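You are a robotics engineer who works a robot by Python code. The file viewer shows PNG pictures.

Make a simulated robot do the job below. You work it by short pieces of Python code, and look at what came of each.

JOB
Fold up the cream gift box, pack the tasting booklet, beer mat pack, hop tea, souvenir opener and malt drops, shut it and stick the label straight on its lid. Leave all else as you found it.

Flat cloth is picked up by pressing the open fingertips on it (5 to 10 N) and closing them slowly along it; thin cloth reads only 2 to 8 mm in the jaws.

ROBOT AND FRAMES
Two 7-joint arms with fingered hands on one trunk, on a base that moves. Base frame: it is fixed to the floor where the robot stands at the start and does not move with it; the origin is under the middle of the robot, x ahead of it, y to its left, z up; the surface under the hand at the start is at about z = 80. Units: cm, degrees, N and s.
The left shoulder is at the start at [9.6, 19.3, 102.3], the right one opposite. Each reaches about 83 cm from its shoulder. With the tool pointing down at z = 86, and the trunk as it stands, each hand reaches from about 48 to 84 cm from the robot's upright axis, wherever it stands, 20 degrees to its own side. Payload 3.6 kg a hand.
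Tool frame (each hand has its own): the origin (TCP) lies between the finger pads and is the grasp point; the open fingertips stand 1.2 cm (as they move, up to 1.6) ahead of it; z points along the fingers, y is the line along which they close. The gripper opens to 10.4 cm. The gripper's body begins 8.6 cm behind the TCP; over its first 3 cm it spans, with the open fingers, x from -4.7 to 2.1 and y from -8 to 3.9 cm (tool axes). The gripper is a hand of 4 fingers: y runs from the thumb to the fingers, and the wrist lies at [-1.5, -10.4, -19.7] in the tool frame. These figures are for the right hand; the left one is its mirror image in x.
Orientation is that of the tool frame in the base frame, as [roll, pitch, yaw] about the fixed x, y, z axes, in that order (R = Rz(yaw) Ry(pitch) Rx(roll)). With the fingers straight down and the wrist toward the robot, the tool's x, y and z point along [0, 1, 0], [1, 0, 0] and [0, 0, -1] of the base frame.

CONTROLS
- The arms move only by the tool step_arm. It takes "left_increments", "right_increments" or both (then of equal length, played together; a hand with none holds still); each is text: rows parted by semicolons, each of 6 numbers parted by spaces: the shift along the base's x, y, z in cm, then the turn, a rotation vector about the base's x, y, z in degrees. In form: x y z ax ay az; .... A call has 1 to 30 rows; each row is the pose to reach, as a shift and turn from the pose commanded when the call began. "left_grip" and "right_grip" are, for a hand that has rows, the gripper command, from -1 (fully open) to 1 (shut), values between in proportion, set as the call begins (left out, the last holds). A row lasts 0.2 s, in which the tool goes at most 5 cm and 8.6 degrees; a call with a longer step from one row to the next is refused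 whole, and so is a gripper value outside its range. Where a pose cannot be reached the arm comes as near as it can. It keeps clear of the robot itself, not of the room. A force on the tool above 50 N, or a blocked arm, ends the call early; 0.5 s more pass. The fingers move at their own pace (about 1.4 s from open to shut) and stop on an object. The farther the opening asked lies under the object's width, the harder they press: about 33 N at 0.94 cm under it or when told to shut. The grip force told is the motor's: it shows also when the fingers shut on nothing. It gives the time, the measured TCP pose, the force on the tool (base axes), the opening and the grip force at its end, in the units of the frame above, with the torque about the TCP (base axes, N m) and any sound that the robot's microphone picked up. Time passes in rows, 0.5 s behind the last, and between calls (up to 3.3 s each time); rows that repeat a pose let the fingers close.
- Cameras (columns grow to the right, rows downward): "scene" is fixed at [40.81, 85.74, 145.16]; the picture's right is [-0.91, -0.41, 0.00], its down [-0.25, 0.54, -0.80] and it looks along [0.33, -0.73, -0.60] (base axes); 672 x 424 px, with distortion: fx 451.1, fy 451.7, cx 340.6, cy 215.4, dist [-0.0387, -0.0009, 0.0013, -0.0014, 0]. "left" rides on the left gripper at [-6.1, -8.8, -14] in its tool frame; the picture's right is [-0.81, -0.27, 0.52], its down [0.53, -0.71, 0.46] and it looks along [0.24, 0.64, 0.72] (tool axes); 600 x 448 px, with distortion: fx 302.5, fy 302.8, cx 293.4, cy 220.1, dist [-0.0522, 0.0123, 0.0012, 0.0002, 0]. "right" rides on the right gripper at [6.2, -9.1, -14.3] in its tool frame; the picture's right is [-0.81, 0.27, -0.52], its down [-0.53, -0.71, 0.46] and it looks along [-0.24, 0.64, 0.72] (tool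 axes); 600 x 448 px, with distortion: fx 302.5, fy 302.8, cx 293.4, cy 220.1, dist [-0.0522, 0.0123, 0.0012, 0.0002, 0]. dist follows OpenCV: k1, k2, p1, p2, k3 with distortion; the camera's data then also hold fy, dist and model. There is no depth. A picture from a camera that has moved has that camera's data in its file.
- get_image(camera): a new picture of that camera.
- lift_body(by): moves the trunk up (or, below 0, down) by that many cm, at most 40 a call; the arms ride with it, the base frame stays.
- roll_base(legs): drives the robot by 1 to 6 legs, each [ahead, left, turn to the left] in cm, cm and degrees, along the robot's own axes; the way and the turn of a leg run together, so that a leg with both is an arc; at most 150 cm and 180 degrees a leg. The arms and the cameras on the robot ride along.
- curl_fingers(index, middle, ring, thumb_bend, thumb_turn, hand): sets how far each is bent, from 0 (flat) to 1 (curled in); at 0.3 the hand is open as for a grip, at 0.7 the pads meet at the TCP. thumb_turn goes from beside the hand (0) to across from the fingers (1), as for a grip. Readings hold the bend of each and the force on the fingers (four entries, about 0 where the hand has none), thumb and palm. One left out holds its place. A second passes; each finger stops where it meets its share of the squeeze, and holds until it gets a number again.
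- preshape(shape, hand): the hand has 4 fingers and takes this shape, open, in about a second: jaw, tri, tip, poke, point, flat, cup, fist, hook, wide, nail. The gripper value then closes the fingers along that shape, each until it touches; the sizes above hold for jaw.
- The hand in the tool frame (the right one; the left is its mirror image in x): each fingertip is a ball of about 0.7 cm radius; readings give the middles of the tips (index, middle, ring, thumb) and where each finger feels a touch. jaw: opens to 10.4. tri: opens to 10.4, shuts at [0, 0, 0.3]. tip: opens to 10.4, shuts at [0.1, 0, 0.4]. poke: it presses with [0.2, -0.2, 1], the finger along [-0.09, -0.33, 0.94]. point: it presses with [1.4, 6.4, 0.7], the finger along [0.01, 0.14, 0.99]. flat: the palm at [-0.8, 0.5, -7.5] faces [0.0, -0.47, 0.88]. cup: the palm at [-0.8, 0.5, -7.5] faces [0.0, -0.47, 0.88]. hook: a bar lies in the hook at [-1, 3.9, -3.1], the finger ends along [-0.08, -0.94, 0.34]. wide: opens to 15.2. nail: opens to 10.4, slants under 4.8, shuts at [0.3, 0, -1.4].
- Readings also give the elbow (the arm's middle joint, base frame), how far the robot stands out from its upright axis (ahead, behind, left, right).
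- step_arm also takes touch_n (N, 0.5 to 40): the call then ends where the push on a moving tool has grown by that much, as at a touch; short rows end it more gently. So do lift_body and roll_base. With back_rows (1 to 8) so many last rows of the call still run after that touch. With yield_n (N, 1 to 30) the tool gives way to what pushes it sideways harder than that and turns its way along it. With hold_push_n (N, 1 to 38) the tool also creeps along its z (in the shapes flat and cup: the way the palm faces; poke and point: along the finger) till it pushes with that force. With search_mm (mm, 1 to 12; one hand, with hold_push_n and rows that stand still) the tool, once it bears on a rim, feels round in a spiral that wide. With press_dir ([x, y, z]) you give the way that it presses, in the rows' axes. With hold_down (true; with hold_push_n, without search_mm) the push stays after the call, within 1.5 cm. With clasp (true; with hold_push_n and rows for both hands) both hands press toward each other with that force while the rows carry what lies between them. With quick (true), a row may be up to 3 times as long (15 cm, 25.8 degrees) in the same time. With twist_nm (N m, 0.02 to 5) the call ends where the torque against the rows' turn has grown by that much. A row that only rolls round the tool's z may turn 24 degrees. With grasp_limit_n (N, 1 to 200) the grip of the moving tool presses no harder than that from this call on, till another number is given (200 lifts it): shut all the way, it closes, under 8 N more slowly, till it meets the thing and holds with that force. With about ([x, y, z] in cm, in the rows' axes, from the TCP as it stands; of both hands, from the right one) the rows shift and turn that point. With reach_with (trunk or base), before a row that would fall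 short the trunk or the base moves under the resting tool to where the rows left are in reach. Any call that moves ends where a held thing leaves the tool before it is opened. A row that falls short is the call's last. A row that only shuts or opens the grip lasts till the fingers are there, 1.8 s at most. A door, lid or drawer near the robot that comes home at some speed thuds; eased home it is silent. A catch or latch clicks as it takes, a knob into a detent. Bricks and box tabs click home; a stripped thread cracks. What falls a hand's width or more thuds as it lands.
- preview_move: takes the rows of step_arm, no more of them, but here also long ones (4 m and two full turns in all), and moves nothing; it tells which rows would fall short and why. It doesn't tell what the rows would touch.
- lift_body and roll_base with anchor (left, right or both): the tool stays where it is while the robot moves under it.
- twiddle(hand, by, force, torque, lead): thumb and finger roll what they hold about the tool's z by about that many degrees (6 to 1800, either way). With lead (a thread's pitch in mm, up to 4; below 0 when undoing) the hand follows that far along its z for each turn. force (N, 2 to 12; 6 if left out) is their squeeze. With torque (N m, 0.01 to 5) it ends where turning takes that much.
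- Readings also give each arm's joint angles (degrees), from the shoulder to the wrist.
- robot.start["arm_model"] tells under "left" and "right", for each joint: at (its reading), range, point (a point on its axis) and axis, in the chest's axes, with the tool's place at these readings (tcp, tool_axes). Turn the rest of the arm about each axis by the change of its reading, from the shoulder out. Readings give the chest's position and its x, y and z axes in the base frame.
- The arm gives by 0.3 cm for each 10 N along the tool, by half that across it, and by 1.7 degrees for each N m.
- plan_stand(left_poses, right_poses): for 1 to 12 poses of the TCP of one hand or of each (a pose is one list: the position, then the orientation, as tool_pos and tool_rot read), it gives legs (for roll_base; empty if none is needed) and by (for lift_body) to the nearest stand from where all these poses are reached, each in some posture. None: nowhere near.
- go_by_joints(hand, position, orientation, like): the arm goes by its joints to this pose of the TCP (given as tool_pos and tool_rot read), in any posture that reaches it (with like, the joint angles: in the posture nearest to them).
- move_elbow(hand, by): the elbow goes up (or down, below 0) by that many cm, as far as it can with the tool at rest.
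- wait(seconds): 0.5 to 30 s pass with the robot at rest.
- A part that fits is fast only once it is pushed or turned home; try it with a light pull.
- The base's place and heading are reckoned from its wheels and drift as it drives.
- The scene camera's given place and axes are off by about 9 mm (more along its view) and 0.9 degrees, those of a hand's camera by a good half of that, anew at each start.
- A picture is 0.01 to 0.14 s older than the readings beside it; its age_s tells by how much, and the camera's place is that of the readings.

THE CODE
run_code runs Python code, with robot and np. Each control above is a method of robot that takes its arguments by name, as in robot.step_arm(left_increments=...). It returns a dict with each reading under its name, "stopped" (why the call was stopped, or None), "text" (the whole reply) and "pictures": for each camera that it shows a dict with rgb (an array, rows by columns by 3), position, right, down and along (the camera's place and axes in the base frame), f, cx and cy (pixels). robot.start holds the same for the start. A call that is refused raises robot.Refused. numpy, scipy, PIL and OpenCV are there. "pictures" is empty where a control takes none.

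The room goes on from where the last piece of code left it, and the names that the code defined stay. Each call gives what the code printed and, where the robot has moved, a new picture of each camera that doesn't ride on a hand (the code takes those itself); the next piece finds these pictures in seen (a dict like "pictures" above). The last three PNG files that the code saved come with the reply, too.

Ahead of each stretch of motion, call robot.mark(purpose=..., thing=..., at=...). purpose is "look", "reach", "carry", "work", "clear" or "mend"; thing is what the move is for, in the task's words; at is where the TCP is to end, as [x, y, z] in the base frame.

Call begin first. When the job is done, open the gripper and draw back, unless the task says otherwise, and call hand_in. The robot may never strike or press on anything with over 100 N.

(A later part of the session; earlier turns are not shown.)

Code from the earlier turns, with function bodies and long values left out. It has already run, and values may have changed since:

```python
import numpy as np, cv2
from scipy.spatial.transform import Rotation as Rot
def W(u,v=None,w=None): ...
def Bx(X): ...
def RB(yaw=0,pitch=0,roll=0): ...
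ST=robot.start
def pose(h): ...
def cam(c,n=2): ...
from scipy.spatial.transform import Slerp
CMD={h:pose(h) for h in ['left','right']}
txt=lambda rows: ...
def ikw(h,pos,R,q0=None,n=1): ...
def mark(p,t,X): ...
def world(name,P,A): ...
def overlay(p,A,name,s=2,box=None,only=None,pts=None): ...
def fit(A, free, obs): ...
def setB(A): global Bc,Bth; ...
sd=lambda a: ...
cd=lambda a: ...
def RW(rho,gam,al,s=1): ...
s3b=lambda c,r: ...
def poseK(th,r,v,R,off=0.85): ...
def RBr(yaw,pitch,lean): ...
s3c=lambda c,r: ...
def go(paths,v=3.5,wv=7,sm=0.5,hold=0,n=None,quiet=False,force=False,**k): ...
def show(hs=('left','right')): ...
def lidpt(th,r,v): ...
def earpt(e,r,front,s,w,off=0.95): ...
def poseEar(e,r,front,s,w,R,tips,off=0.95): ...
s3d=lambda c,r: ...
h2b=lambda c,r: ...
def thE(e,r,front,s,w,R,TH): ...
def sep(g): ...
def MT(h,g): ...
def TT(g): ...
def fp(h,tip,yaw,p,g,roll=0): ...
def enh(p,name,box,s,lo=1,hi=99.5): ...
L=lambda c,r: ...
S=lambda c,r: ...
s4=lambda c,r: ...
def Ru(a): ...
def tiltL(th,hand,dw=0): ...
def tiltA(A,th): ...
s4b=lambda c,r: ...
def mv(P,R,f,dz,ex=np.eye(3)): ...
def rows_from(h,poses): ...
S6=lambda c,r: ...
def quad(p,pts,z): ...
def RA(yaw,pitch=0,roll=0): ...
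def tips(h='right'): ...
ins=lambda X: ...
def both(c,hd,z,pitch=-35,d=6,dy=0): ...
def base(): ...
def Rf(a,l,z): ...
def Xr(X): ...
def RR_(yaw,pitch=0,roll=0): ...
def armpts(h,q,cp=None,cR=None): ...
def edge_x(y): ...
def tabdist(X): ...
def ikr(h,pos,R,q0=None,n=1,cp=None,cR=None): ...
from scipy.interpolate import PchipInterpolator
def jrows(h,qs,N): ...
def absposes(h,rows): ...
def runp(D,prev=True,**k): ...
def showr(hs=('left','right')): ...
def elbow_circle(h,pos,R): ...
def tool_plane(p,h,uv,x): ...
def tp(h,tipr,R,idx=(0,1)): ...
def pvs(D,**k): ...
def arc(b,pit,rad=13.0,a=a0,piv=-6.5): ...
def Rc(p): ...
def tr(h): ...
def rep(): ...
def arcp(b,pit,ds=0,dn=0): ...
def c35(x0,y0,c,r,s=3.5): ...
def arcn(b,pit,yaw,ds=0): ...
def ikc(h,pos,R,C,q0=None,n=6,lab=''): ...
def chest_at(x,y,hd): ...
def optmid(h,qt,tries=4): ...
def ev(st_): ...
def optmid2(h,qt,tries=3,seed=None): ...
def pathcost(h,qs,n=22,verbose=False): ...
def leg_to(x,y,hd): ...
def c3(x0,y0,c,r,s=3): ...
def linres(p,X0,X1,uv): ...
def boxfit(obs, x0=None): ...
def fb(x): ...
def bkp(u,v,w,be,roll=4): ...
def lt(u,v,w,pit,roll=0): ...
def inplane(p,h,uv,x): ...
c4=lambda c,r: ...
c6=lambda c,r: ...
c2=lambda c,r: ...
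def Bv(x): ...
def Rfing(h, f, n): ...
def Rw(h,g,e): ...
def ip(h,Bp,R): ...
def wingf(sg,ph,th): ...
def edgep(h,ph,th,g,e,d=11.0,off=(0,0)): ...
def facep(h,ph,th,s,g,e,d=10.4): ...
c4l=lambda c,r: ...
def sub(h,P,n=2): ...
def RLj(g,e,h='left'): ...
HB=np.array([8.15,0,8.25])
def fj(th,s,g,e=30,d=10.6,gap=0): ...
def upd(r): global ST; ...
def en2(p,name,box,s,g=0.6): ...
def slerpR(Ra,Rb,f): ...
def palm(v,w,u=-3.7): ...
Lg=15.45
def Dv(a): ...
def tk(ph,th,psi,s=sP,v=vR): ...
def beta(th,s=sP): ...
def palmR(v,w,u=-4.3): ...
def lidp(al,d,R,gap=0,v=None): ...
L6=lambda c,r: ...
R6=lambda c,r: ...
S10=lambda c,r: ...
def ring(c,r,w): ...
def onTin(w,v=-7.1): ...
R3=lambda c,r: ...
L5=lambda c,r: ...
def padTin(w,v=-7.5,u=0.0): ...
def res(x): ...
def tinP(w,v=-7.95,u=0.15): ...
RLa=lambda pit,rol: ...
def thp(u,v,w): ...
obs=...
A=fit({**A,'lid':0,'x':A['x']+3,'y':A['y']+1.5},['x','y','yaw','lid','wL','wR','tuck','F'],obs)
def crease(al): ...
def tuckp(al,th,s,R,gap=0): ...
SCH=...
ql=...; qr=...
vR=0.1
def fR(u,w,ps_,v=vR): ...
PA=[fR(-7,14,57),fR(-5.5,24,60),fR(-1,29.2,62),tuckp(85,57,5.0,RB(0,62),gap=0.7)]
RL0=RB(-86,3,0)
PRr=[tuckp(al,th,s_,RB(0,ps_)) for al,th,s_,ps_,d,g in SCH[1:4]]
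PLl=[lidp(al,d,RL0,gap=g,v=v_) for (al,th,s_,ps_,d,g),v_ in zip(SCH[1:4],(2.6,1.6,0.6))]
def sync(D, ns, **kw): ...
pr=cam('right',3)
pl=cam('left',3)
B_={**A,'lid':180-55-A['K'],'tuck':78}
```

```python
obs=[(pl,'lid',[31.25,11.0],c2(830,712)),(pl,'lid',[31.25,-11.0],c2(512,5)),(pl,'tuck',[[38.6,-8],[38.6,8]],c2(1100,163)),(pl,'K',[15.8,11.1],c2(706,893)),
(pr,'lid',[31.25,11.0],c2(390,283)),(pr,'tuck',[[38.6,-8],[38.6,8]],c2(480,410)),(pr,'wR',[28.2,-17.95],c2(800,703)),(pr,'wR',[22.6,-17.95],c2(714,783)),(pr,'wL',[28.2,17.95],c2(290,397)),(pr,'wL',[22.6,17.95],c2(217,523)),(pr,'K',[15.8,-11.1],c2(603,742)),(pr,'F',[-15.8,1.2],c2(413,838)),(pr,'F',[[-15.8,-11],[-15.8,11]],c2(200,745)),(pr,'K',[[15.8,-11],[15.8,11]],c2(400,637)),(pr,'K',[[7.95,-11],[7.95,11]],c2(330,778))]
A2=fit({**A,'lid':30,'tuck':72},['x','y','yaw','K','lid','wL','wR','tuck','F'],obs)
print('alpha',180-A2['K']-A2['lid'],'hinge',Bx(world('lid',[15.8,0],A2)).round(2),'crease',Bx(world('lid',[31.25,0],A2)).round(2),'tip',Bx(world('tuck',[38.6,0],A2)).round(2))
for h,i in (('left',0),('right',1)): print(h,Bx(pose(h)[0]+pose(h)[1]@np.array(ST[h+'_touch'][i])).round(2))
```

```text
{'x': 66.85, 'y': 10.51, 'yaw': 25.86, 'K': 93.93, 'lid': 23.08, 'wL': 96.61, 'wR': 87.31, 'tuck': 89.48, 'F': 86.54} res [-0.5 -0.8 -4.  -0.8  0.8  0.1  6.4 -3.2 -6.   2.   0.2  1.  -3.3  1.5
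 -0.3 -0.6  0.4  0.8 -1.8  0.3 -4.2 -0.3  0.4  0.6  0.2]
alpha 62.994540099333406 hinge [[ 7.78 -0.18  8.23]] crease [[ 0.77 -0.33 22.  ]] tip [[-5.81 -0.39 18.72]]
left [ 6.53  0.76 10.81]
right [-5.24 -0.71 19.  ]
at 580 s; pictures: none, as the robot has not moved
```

```python
H2=np.array([7.75,0,8.23]);NL=np.array([-0.92,0.82,1.25]);NR=np.array([-1.12,3.0,1.18])
def lidq(al,d,R=RL0,gap=0,v=0.3):
    a=np.radians(al);X=H2+d*np.array([-np.cos(a),0,np.sin(a)])+(0.15+gap)*np.array([np.sin(a),0,np.cos(a)]);X[1]=v
    return (W(*X)-R@NL,R)
def tuckq(al,th,s,R=None,gap=0,v=-0.7):
    R=RB(0,58) if R is None else R
    a=np.radians(al);om=np.radians(90-al+th);X=H2+Lg*np.array([-np.cos(a),0,np.sin(a)])+s*np.array([-np.sin(om),0,np.cos(om)])+(0.15+gap)*np.array([np.cos(om),0,np.sin(om)]);X[1]=v
    return (W(*X)-R@NR,R)
print(Bx(lidq(63,2.9)[0]).round(2),Bx(CMD['left'][0]).round(2),Bx(tuckq(63,89,6.7)[0]).round(2),Bx(CMD['right'][0]).round(2))
S2=[(55,86,5.9,3.6),(46,88,5.4,4.4),(39,93,5.2,4.9)]
r=sync({'right':[tuckq(a,t,s_) for a,t,s_,d in S2],'left':[lidq(a,d,gap=-0.1) for a,t,s_,d in S2]},[3,3,3]);tips('right');tips('left')
pr=cam('right',3);pl=cam('left',3);B_={**A2,'lid':180-39-A2['K'],'tuck':93};overlay(pr,B_,'r.png',2,only=['lid','K','F','base','sR','wR','wL','tuck']);overlay(pl,B_,'l.png',2,only=['lid','K','F','sR','sL','tuck','wL'])
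```

```text
[ 7.42  1.25 12.09] [ 7.37  1.36 12.21] [-7.94  0.42 17.27] [-7.74  0.35 17.28]
t 582.3  
right B [-10.12   0.52  11.66] F [-2.1 -0.   0.7] w 4.47 ff [0.1, 2.4, 0.0, 0.1, 0.0, 0.1] q [60, 34, -79, 126, -56, -74, 84]
   tips [[-8.2, 1.1, 14.0], [-8.3, -0.5, 13.9], [-8.5, -2.3, 14.2], [-11.5, 0.6, 8.8]]
left B [ 4.92  1.37 12.39] F [3.3 0.1 0.8] w 0.46 ff [3.7, 0.0, 0.0, 0.0, 0.0, 0.0] q [107, 21, -72, 57, 101, -66, -48]
   tips [[4.4, 0.5, 12.2], [6.0, 0.6, 12.0], [7.7, 0.6, 12.5], [4.9, 2.2, 12.1]]
[57.03, 6.73, 91.46] [122.5, 0.4, 115.4] w 4.47 gf 0.1 bend [0.53, 0.53, 0.53, 0.53, 1.0] 
  [[0.6, 3.04, 0.34], [-1.07, 2.84, 0.35], [-2.8, 3.0, 0.03], [0.07, -3.11, 0.36]] 
  touch [None, [-0.89, 2.68, 1.19], None, None] 
  z [93.84, 93.67, 93.99, 88.64]
[70.28, 13.9, 92.19] [177.1, -0.1, 29.4] w 0.46 gf 0.0 bend [0.7, 0.69, 0.68, 0.69, 1.0] 
  [[-0.54, 0.78, 0.22], [1.04, 0.85, 0.41], [2.67, 0.98, -0.01], [0.0, -0.86, 0.25]] 
  touch [[-0.98, 0.93, 1.13], None, None, None] 
  z [92.01, 91.83, 92.25, 91.9]
at 582 s; pictures: scene, r.png, l.png
```

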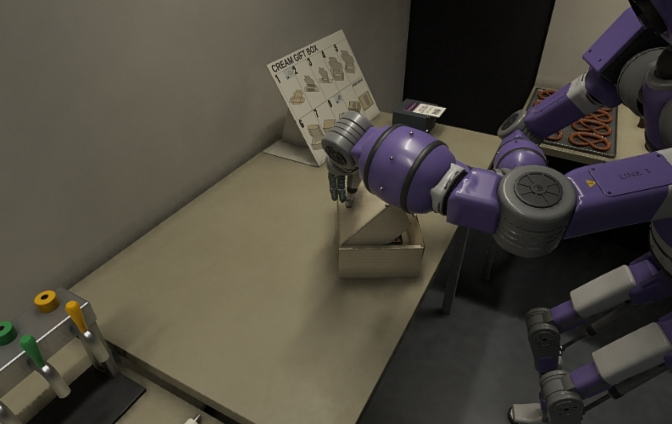

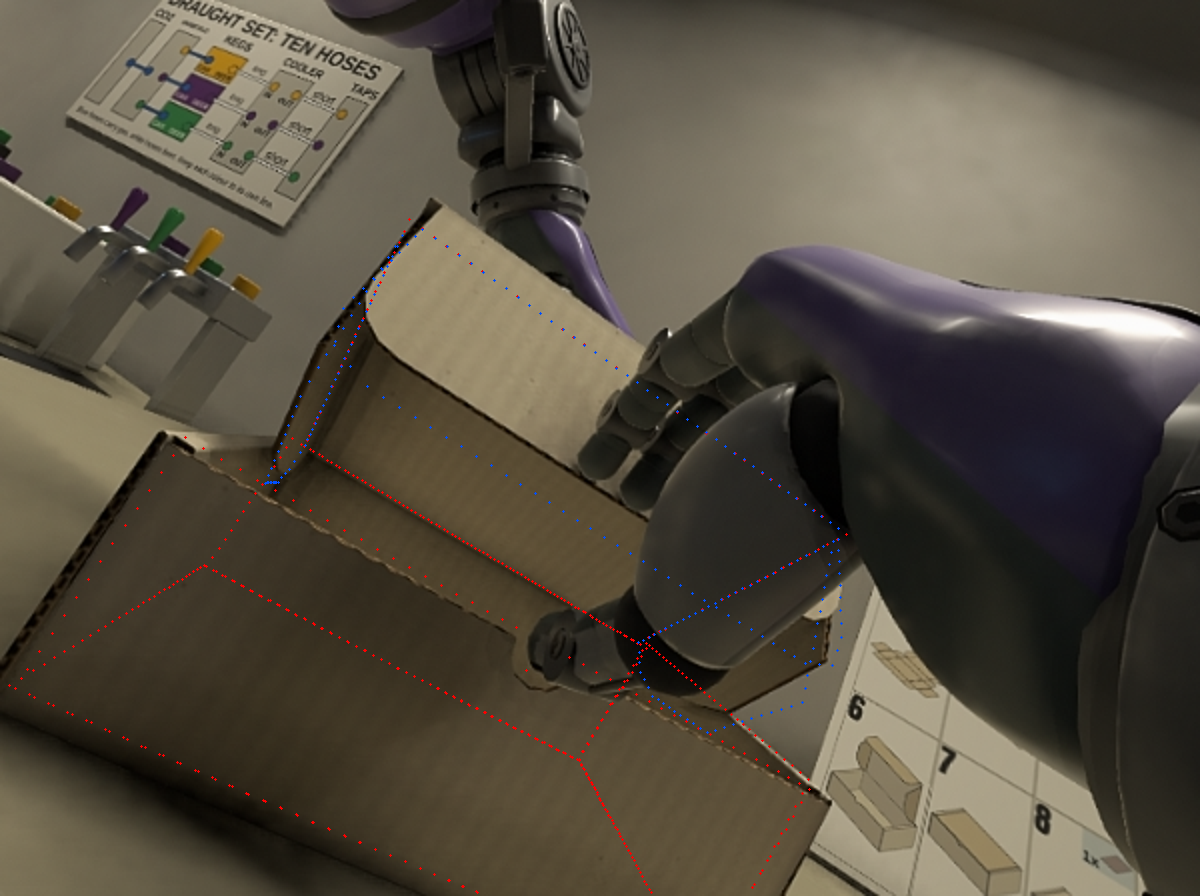

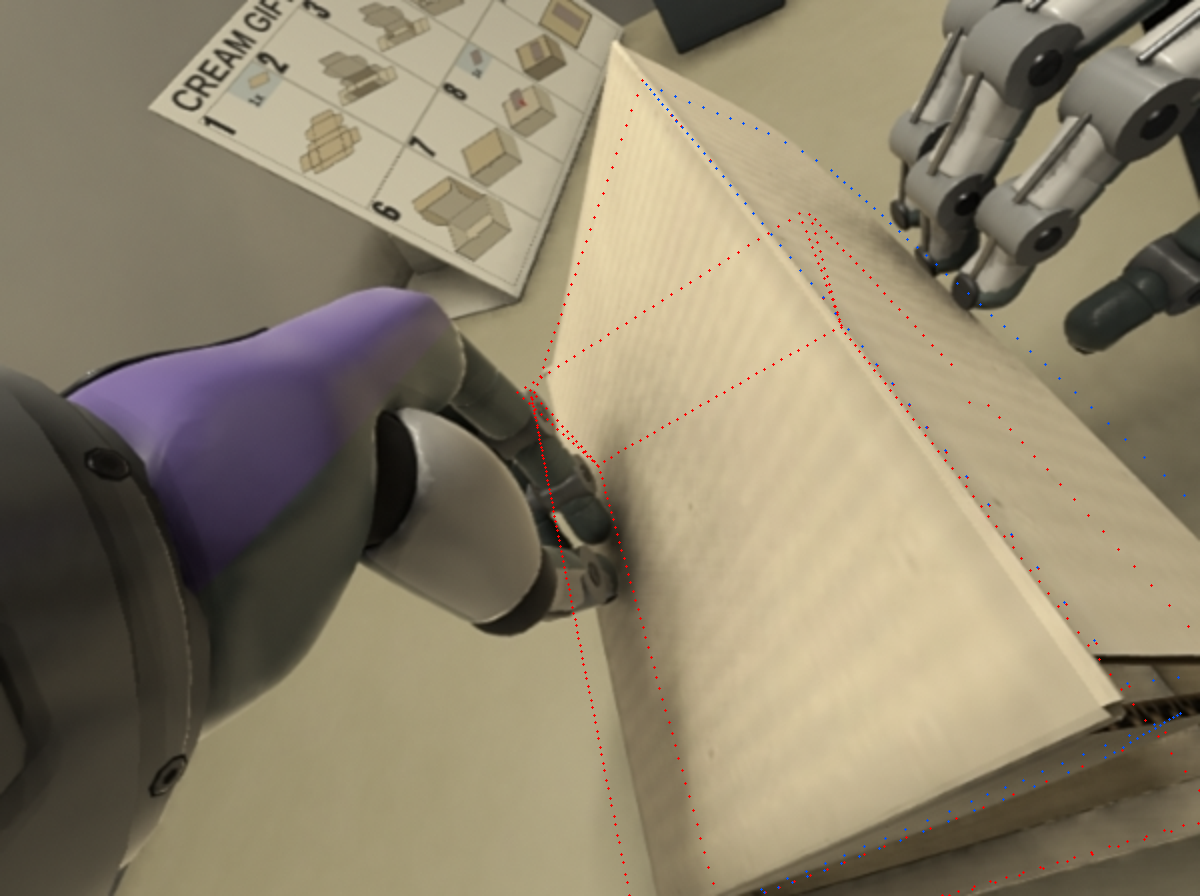

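```python
obs=[(pl,'lid',[31.25,11.0],c2(1113,710)),(pl,'lid',[31.25,-11.0],c2(618,44)),(pl,'tuck',[[38.6,-8],[38.6,8]],c2(1100,441)),(pl,'K',[15.8,-11.1],c2(549,380)),(pl,'K',[[7.95,-11],[7.95,11]],c2(640,820)),
(pr,'lid',[31.25,11.0],c2(434,202)),(pr,'tuck',[[38.6,-8],[38.6,8]],c2(480,412)),(pr,'wR',[28.2,-17.95],c2(826,661)),(pr,'wR',[22.6,-17.95],c2(730,712)),(pr,'wL',[28.2,17.95],c2(323,347)),(pr,'F',[-15.8,11.8],c2(168,437)),(pr,'F',[-15.8,-11.8],c2(829,801)),(pr,'F',[-15.8,1.2],c2(514,634)),(pr,'K',[[15.8,-11],[15.8,11]],c2(450,536))]
A2=fit({**A2,'lid':40,'tuck':100},['x','y','yaw','K','lid','wL','wR','tuck','F'],obs)
def st(A2):
    print('alpha',round(180-A2['K']-A2['lid'],1),'hinge',Bx(world('lid',[15.8,0],A2)).round(2),'crease',Bx(world('lid',[31.25,0],A2)).round(2),'tip',Bx(world('tuck',[[38.6,8],[38.6,-8]],A2)).round(2).tolist(),'Ftop',Bx(world('F',[[-15.8,8],[-15.8,-8]],A2)).round(2).tolist())
    for h in ('left','right'):
        print(h,[None if t is None else Bx(pose(h)[0]+pose(h)[1]@np.array(t)).round(2).tolist() for t in (ST.get(h+'_touch') or [])])
st(A2)
overlay(pr,A2,'r.png',2,only=['lid','K','F','base','sR','wR','wL','tuck']);overlay(pl,A2,'l.png',2,only=['lid','K','F','sR','sL','tuck','wL'])
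```

```text
{'x': 66.78, 'y': 10.32, 'yaw': 24.8, 'K': 101.05, 'lid': 32.01, 'wL': 94.43, 'wR': 92.68, 'tuck': 104.49, 'F': 81.22} res [-0.3  0.4  0.4  0.6  0.3  2.   2.  23.   0.7 -2.4  0.8 -0.2  0.9 -2.1
  2.3  0.6 -2.1  2.8  1.2 -0.9  3.1 -0.1  0.4  0.7]
alpha 46.9 hinge [[ 6.67 -0.46  8.1 ]] crease [[-3.88 -0.44 19.39]] tip [[-7.77, 7.61, 13.23], [-7.87, -8.39, 13.15]] Ftop [[-8.87, 7.64, 8.19], [-8.98, -8.36, 8.12]]
left [[4.02, 0.31, 11.31], None, None, None]
right [None, [-7.68, -0.35, 13.29], None, None]
at 582 s; pictures: r.png, l.png
```

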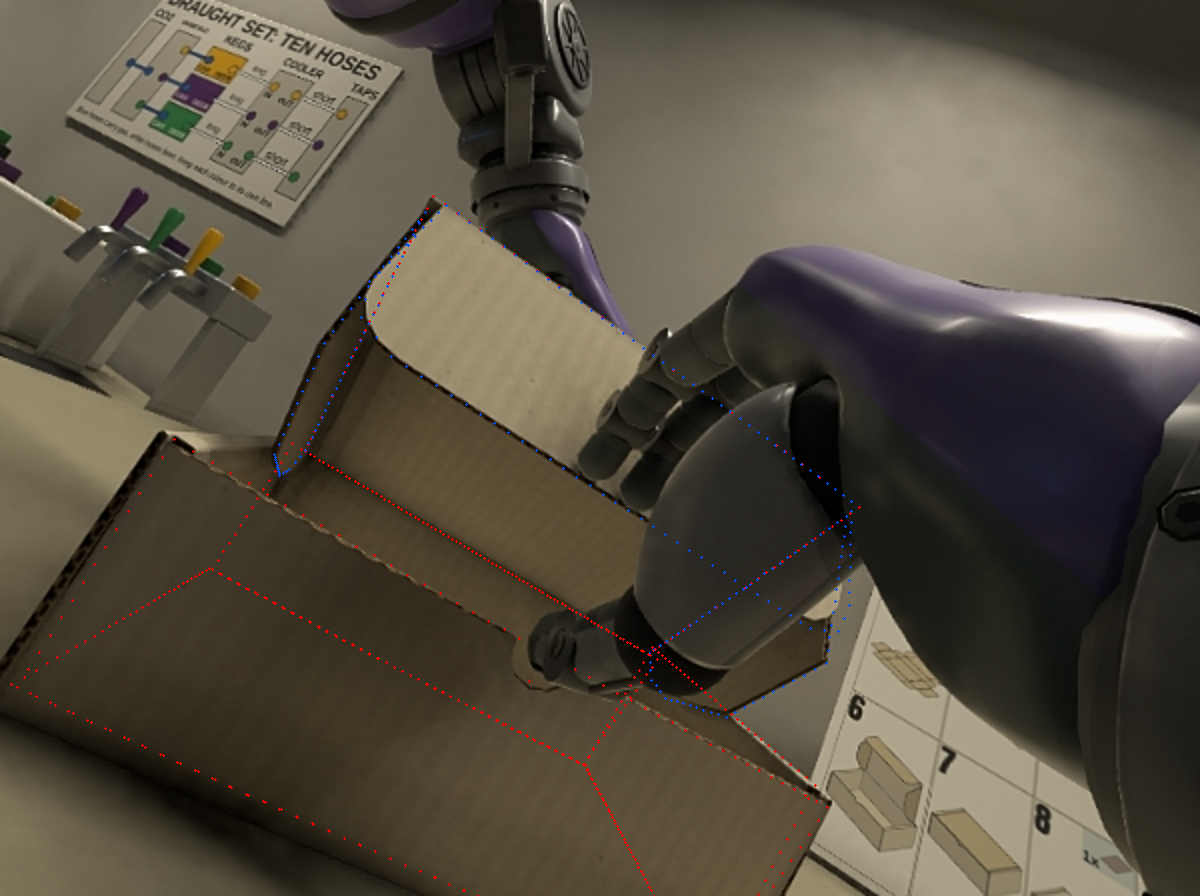

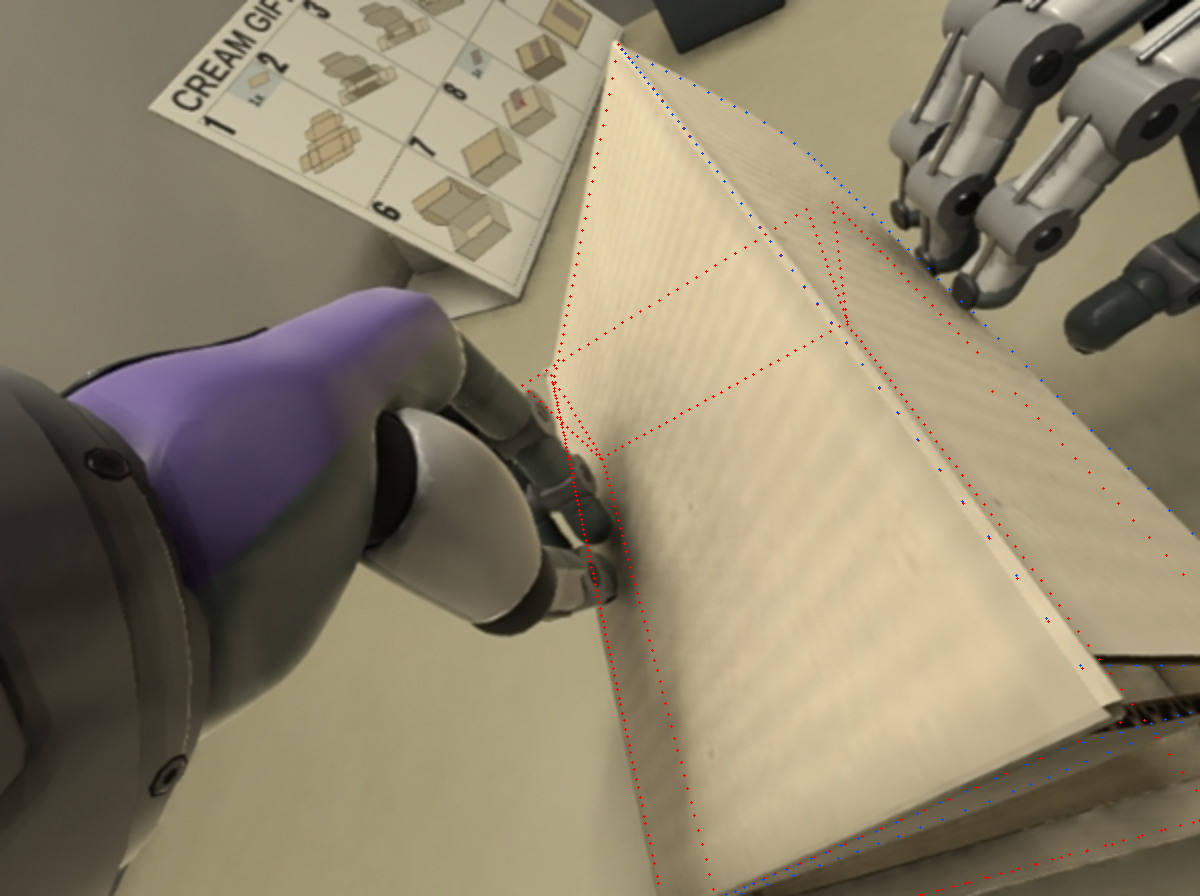

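```python
H2=np.array([6.7,0,8.15])
print(Bx(lidq(47,4.1,gap=-0.2)[0]).round(2),Bx(CMD['left'][0]).round(2),Bx(tuckq(47,104.5,7.2,gap=-0.2)[0]).round(2),Bx(CMD['right'][0]).round(2))
S3=[(42,103,6.0,4.05),(35,103.5,5.0,3.95)]
PRr=[tuckq(a,t,s_,gap=-0.2,v=-0.5) for a,t,s_,d in S3];print([Bx(p[0]).round(2) for p in PRr])
r=sync({'right':PRr,'left':[lidq(a,d,gap=-0.25) for a,t,s_,d in S3]},[2,3]);tips('right');tips('left')
pr=cam('right',3);pl=cam('left',3);ps=cam('scene',4);B_={**A2,'lid':180-35-A2['K'],'tuck':103.5};overlay(pr,B_,'r.png',2,only=['lid','F','wR','wL','tuck']);overlay(pl,B_,'l.png',2,only=['lid','F','tuck']);en2(ps,'s.png',(330,180,440,290),8,0.7)
```

```text
[ 4.72  1.25 12.32] [ 4.83  1.25 12.56] [-10.25   0.42  11.43] [-10.03   0.42  11.92]
[array([-10.24,   0.62,  11.3 ]), array([-10.33,   0.62,  10.42])]
t 583.7  
right B [-10.5    0.8   10.27] F [-3.3  0.1 -0.8] w 4.46 ff [2.7, 0.2, 0.0, 0.0, 0.0, 0.0] q [59, 34, -79, 124, -58, -73, 86]
   tips [[-8.7, 1.4, 12.5], [-8.6, -0.2, 12.6], [-8.9, -2.0, 12.8], [-11.9, 0.9, 7.4]]
left B [ 4.33  1.3  11.75] F [2.4 0.6 7.9] w 0.35 ff [7.7, 0.0, 0.1, 0.0, 0.0, 0.0] q [106, 22, -72, 60, 100, -65, -47]
   tips [[3.8, 0.5, 11.4], [5.4, 0.5, 11.4], [7.1, 0.5, 11.8], [4.3, 2.1, 11.5]]
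[56.57, 6.83, 90.07] [122.3, 0.3, 115.5] w 4.46 gf 0.1 bend [0.53, 0.52, 0.53, 0.53, 1.0] 
  [[0.54, 2.83, 0.33], [-1.05, 2.97, 0.37], [-2.8, 3.0, 0.03], [0.07, -3.11, 0.36]] 
  touch [[0.98, 2.98, 1.15], None, None, None] 
  z [92.28, 92.39, 92.6, 87.25]
[69.78, 13.59, 91.55] [176.8, 0.0, 29.5] w 0.35 gf 0.1 bend [0.7, 0.69, 0.68, 0.69, 1.0] 
  [[-0.6, 0.74, 0.37], [1.04, 0.85, 0.41], [2.67, 0.98, -0.01], [0.0, -0.86, 0.25]] 
  touch [[-1.01, 0.71, 1.13], None, None, None] 
  z [91.22, 91.19, 91.61, 91.25]
at 584 s; pictures: scene, r.png, l.png, s.png
```

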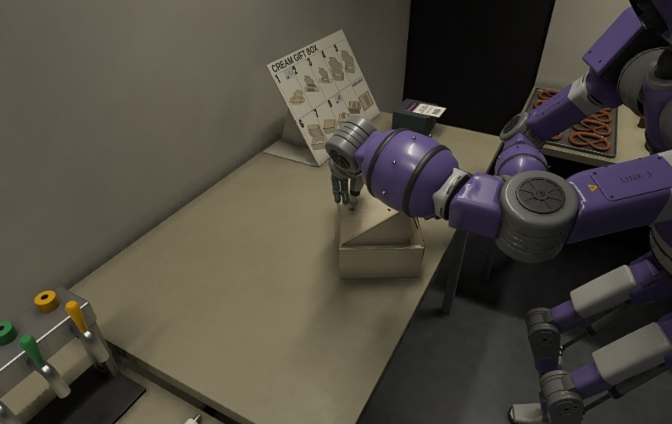

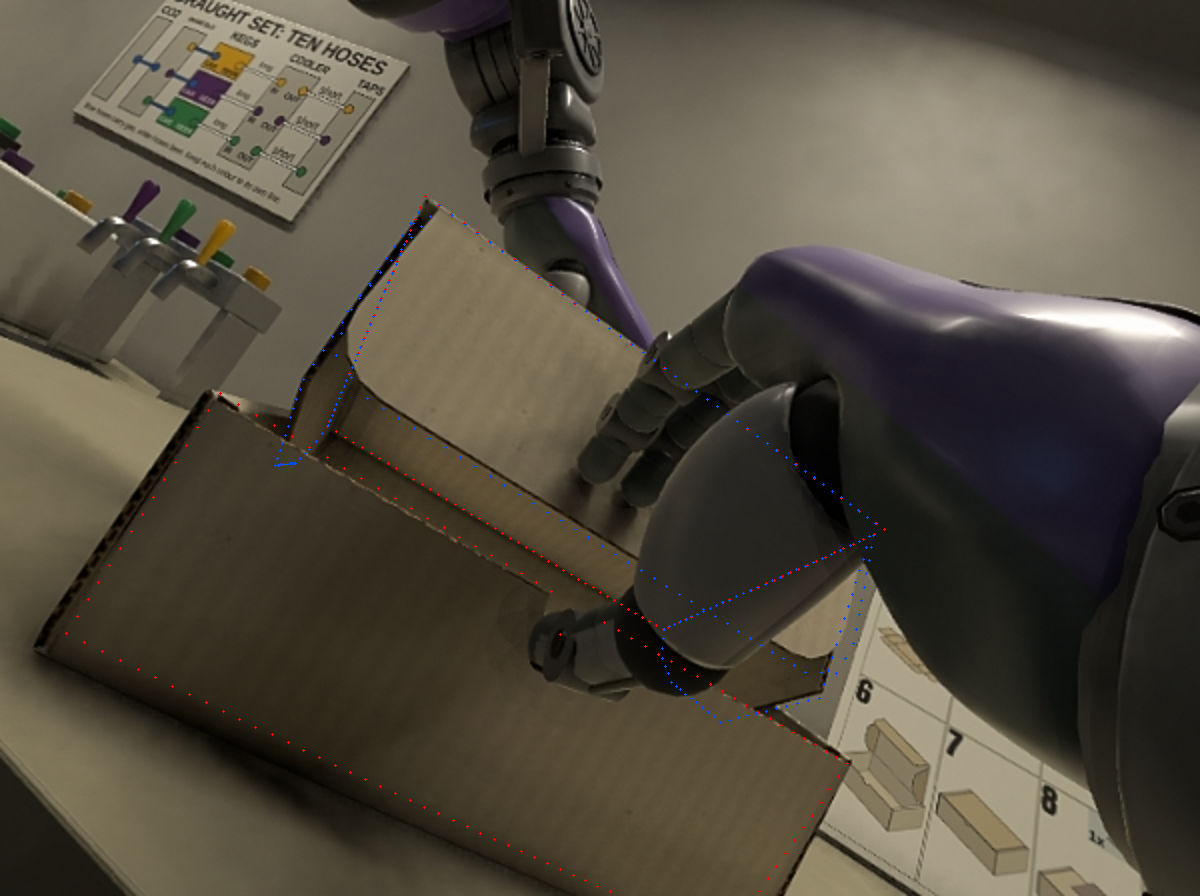

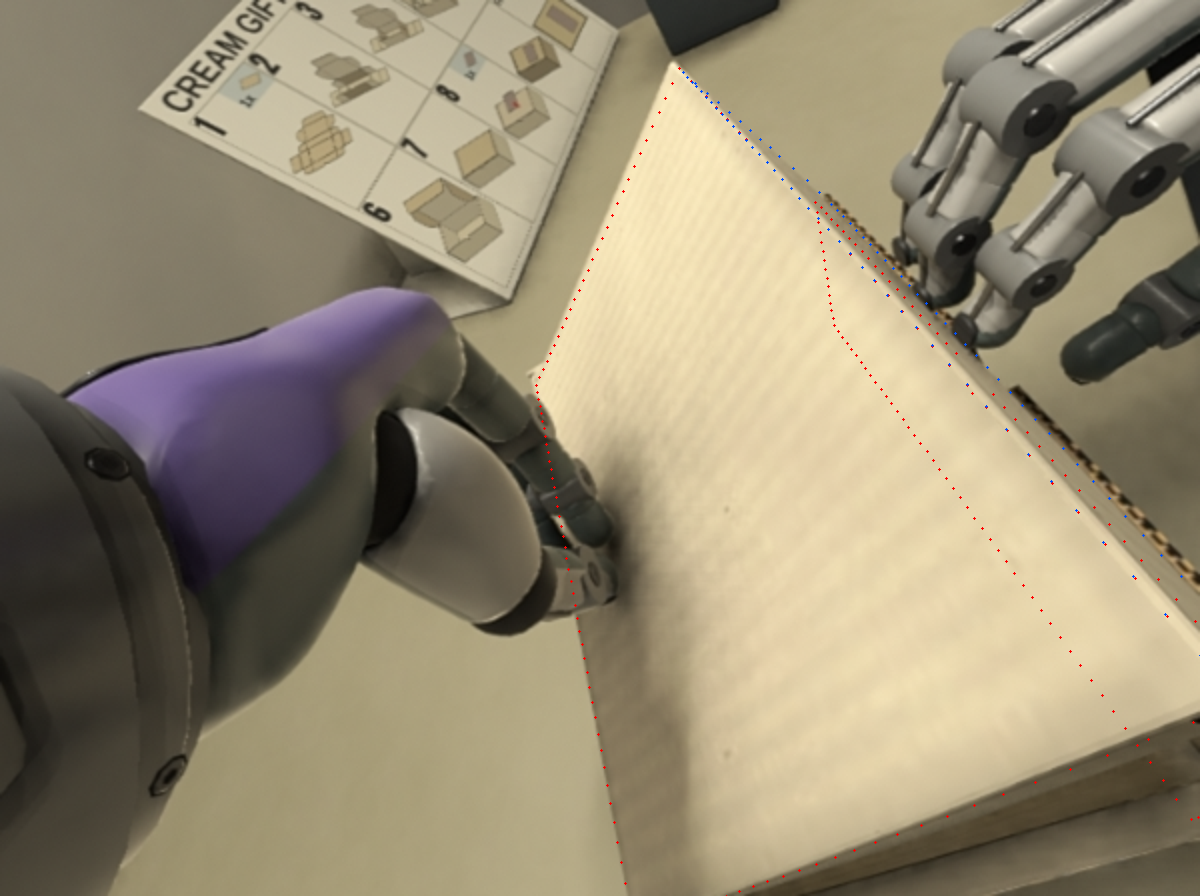

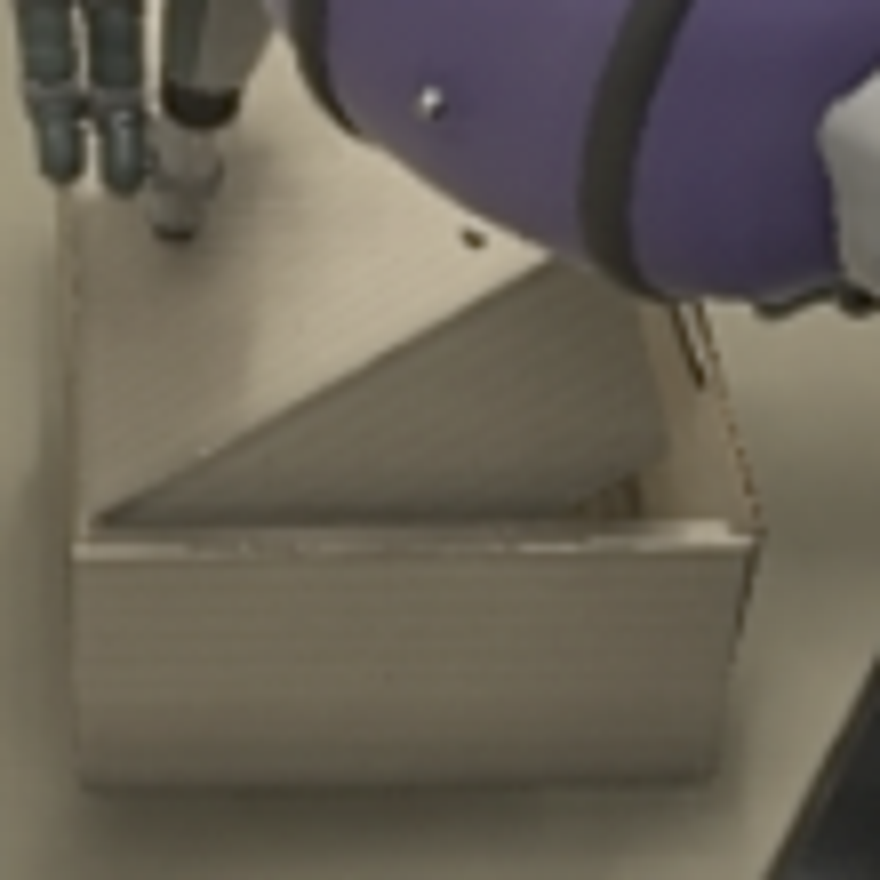

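```python
obs=[(pl,'lid',[31.25,-11.0],c2(674,64)),(pl,'lid',[[31.25,-8],[31.25,8]],c2(1150,590)),(pl,'tuck',[[38.6,-8],[38.6,8]],c2(1100,497)),(pl,'K',[15.8,-11.1],c2(540,385)),(pl,'K',[[15.8,-11],[15.8,11]],c2(606,780)),(pl,'F',[-15.8,-11.8],c2(828,195)),(pl,'F',[[-15.8,-11],[-15.8,11]],c2(1100,476)),(pl,'F',[-15.8,1.2],c2(1015,389)),
(pr,'lid',[31.25,11.0],c2(432,201)),(pr,'tuck',[[38.6,-8],[38.6,8]],c2(500,470)),(pr,'wR',[28.2,-17.95],c2(822,692)),(pr,'wL',[28.2,17.95],c2(303,382)),(pr,'F',[-15.8,11.8],c2(213,394)),(pr,'F',[-15.8,-11.8],c2(849,762)),(pr,'F',[-15.8,1.2],c2(550,592)),(pr,'F',[[-7.95,-11],[-7.95,11]],c2(300,765))]
A2=fit({**A2,'lid':45,'K':95,'F':87},['x','y','yaw','K','lid','wL','wR','tuck','F'],obs);st(A2)
```

```text
{'x': 66.11, 'y': 10.02, 'yaw': 25.01, 'K': 95.8, 'lid': 48.74, 'wL': 93.68, 'wR': 92.58, 'tuck': 104.99, 'F': 82.5} res [ 0.3  0.4 -0.1  0.4 -2.7 -0.2 -0.1 -1.2 -0.2 -0.6  0.  -0.  -0.4 -4.1
  2.5 -0.1  0.1  0.7 -5.4  0.3 -1.9  4.2  3.9  0.1 -0.2 -0.6]
alpha 35.5 hinge [[ 6.65 -0.42  8.21]] crease [[-5.93 -0.42 17.17]] tip [[-8.48, 7.61, 10.32], [-8.53, -8.39, 10.25]] Ftop [[-9.46, 7.63, 8.22], [-9.5, -8.37, 8.15]]
left [[3.38, 0.46, 10.66], None, None, None]
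right [[-7.94, 1.81, 12.17], None, None, None]
at 584 s; pictures: none, as the robot has not moved
```

```python
H2=np.array([6.65,0,8.2])
print(Bx(lidq(35.5,4.1,gap=-0.3)[0]).round(2),Bx(CMD['left'][0]).round(2),Bx(tuckq(35.5,105,5.35,gap=-0.15)[0]).round(2),Bx(CMD['right'][0]).round(2))
S4=[(28,105.5,4.7,4.05),(22,103.5,4.0,4.0)]
PRr=[tuckq(a,t,s_,gap=-0.2,v=-0.5) for a,t,s_,d in S4];print([Bx(p[0]).round(2) for p in PRr])
r=sync({'right':PRr,'left':[lidq(a,d,gap=-0.35) for a,t,s_,d in S4]},[3,3]);tips('right');tips('left')
pr=cam('right',3);pl=cam('left',3);ps=cam('scene',4);B_={**A2,'lid':180-22-A2['K'],'tuck':103.5};overlay(pr,B_,'r.png',2,only=['lid','F','tuck']);overlay(pl,B_,'l.png',2,only=['lid','F','tuck']);en2(ps,'s.png',(330,180,440,290),8,0.7)
```

```text
[ 4.08  1.25 11.66] [ 4.26  1.25 11.54] [-10.39   0.42  10.24] [-10.33   0.62  10.42]
[array([-10.55,   0.62,   8.94]), array([-10.81,   0.62,   8.11])]
t 585.4  
right B [-10.98   0.64   7.98] F [-3.1 -0.1 -0.8] w 4.42 ff [2.5, 0.0, 0.0, 0.0, 0.0, 0.0] q [58, 34, -81, 121, -62, -73, 90]
   tips [[-9.2, 1.2, 10.2], [-9.0, -0.4, 10.2], [-9.3, -2.1, 10.5], [-12.3, 0.7, 5.2]]
left B [ 3.89  1.47 11.13] F [2.  2.3 7.7] w 0.4 ff [8.3, 0.0, 0.0, 0.0, 0.5, 0.0] q [104, 22, -72, 61, 100, -64, -46]
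   tips [[3.4, 0.6, 10.8], [5.0, 0.7, 10.8], [6.6, 0.7, 11.2], [3.8, 2.3, 10.8]]
[56.2, 6.48, 87.78] [122.5, 0.3, 115.7] w 4.42 gf 0.0 bend [0.53, 0.53, 0.53, 0.53, 1.0] 
  [[0.54, 2.83, 0.33], [-1.12, 2.92, 0.44], [-2.8, 3.0, 0.03], [0.07, -3.11, 0.36]] 
  touch [[0.99, 3.12, 1.22], None, None, None] 
  z [89.99, 90.01, 90.31, 84.96]
[69.31, 13.55, 90.93] [176.8, 0.0, 29.5] w 0.4 gf 0.1 bend [0.7, 0.69, 0.68, 0.69, 1.0] 
  [[-0.57, 0.81, 0.4], [1.04, 0.85, 0.41], [2.67, 0.98, -0.01], [0.0, -0.86, 0.25]] 
  touch [[-0.93, 0.93, 1.23], None, None, [-0.39, -1.32, 1.13]] 
  z [90.58, 90.57, 90.99, 90.63]
at 585 s; pictures: scene, r.png, l.png, s.png
```

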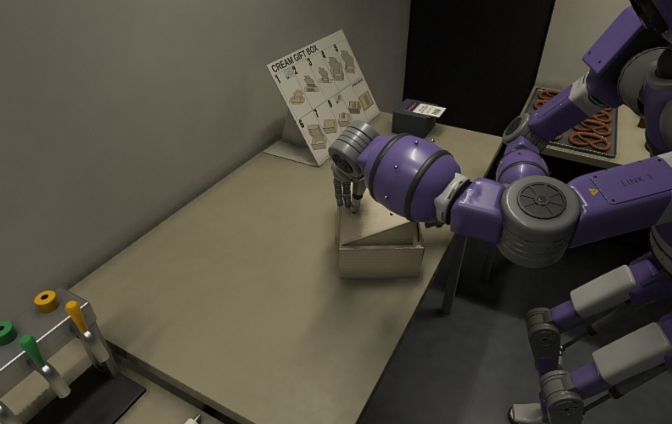

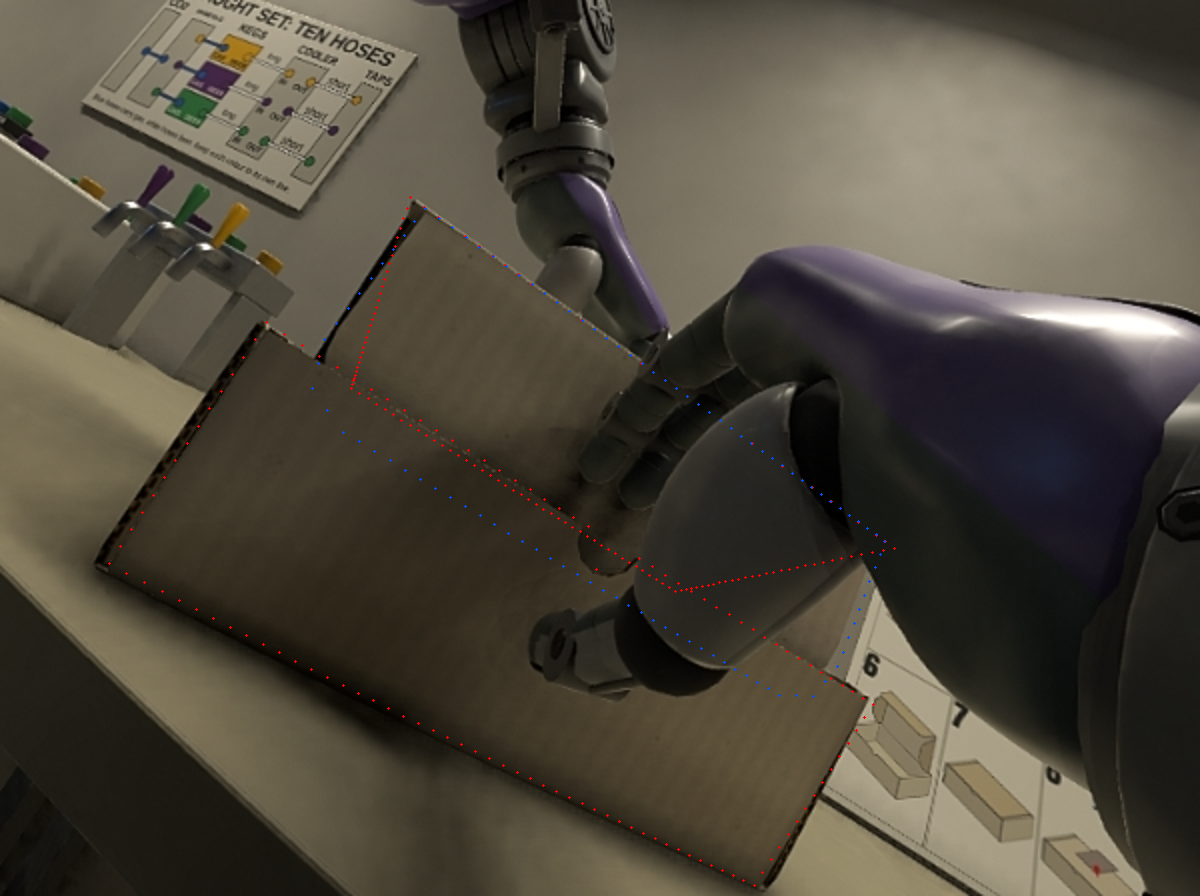

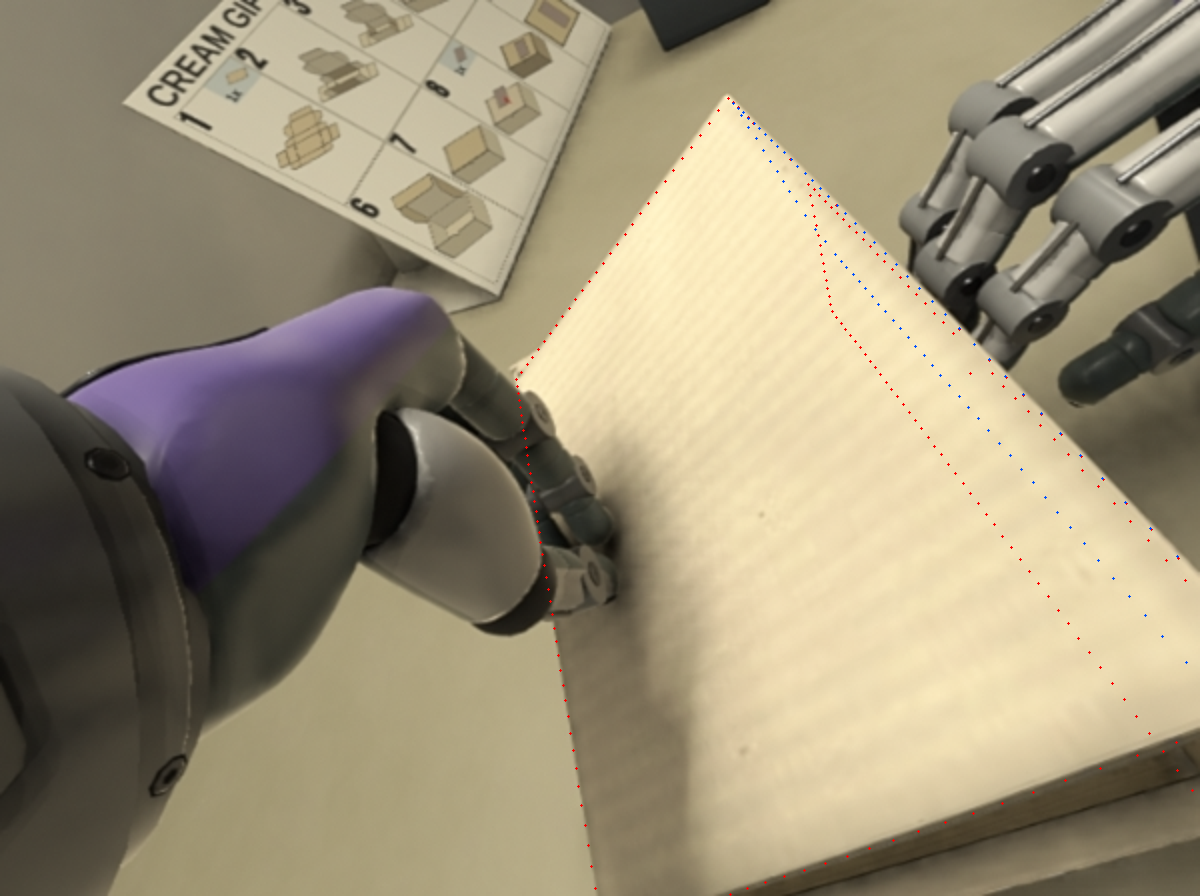

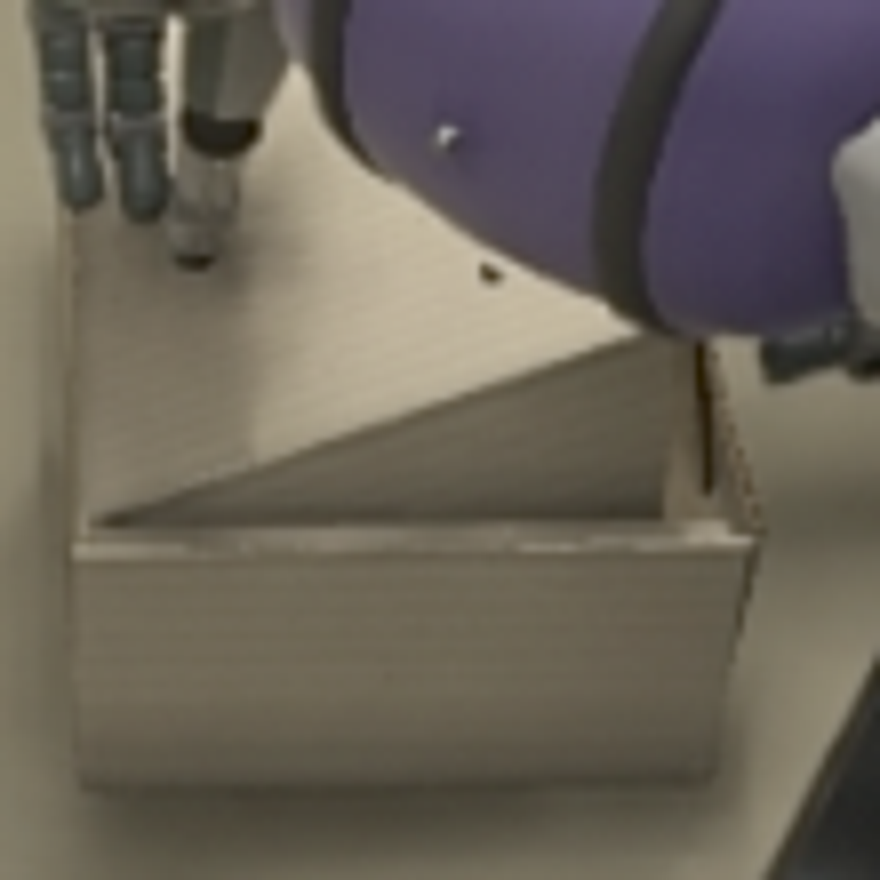

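```python
pR,RR=CMD['right']
mark('work','cream gift box',lidq(0,4.2)[0])
r=sync({'right':[(pR+Bv([-1.3,0,0.3]),RR),(pR+Bv([-3.2,-1,4]),RB(0,52))],'left':[lidq(17,4.0,gap=-0.35),lidq(5,4.1,gap=-0.35)]},[2,3])
r=upd(robot.step_arm(left_increments=';'.join(['0 0 0 0 0 0']*7),hold_push_n=19,press_dir=[0,0,-1]));show(['left']);tips('left')
CMD['left']=pose('left')
pr=cam('right',3);pl=cam('left',3);ps=cam('scene',4);B_={**A2,'lid':180-0-A2['K'],'tuck':90};overlay(pr,B_,'r.png',2,only=['lid','F']);overlay(pl,B_,'l.png',2,only=['lid','F']);en2(ps,'s.png',(330,180,440,290),8,0.7)
```

```text
t 586.9  
right B [-14.24  -0.38  11.89] F [-0.3  0.3  0.8] w 4.46 ff [0.1, 0.0, 0.0, 0.1, 0.0, 0.0] q [58, 37, -79, 136, -50, -79, 78]
   tips [[-12.0, 0.2, 14.0], [-12.1, -1.5, 13.9], [-12.3, -3.2, 14.2], [-15.9, -0.3, 9.2]]
left B [3.34 1.36 9.6 ] F [1.5 1.  5.6] w 0.41 ff [0.0, 0.0, 0.0, 0.0, 5.4, 0.1] q [103, 23, -72, 62, 99, -63, -46]
   tips [[2.8, -0.1, 9.2], [4.4, 0.6, 9.2], [6.1, 0.6, 9.7], [3.4, 2.4, 9.2]]
t 588.8  
left B [3.48 1.5  9.55] F [ 0.7  3.  17.9] w 0.31 ff [0.0, 0.0, 0.0, 0.0, 17.9, 0.0] q [103, 22, -72, 62, 99, -63, -46]
   tips [[2.9, 0.5, 9.3], [4.6, 0.7, 9.2], [6.2, 0.7, 9.6], [3.4, 2.3, 9.2]]
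[68.92, 13.41, 89.35] [177.3, -0.2, 29.3] w 0.31 gf 0.0 bend [0.68, 0.69, 0.68, 0.69, 1.0] 
  [[-0.65, 0.96, 0.33], [1.04, 0.85, 0.41], [2.67, 0.98, -0.01], [-0.01, -0.86, 0.32]] 
  touch [None, None, None, [-0.37, -1.2, 1.2]] 
  z [89.06, 88.98, 89.42, 88.99]
at 589 s; pictures: scene, r.png, l.png, s.png
```

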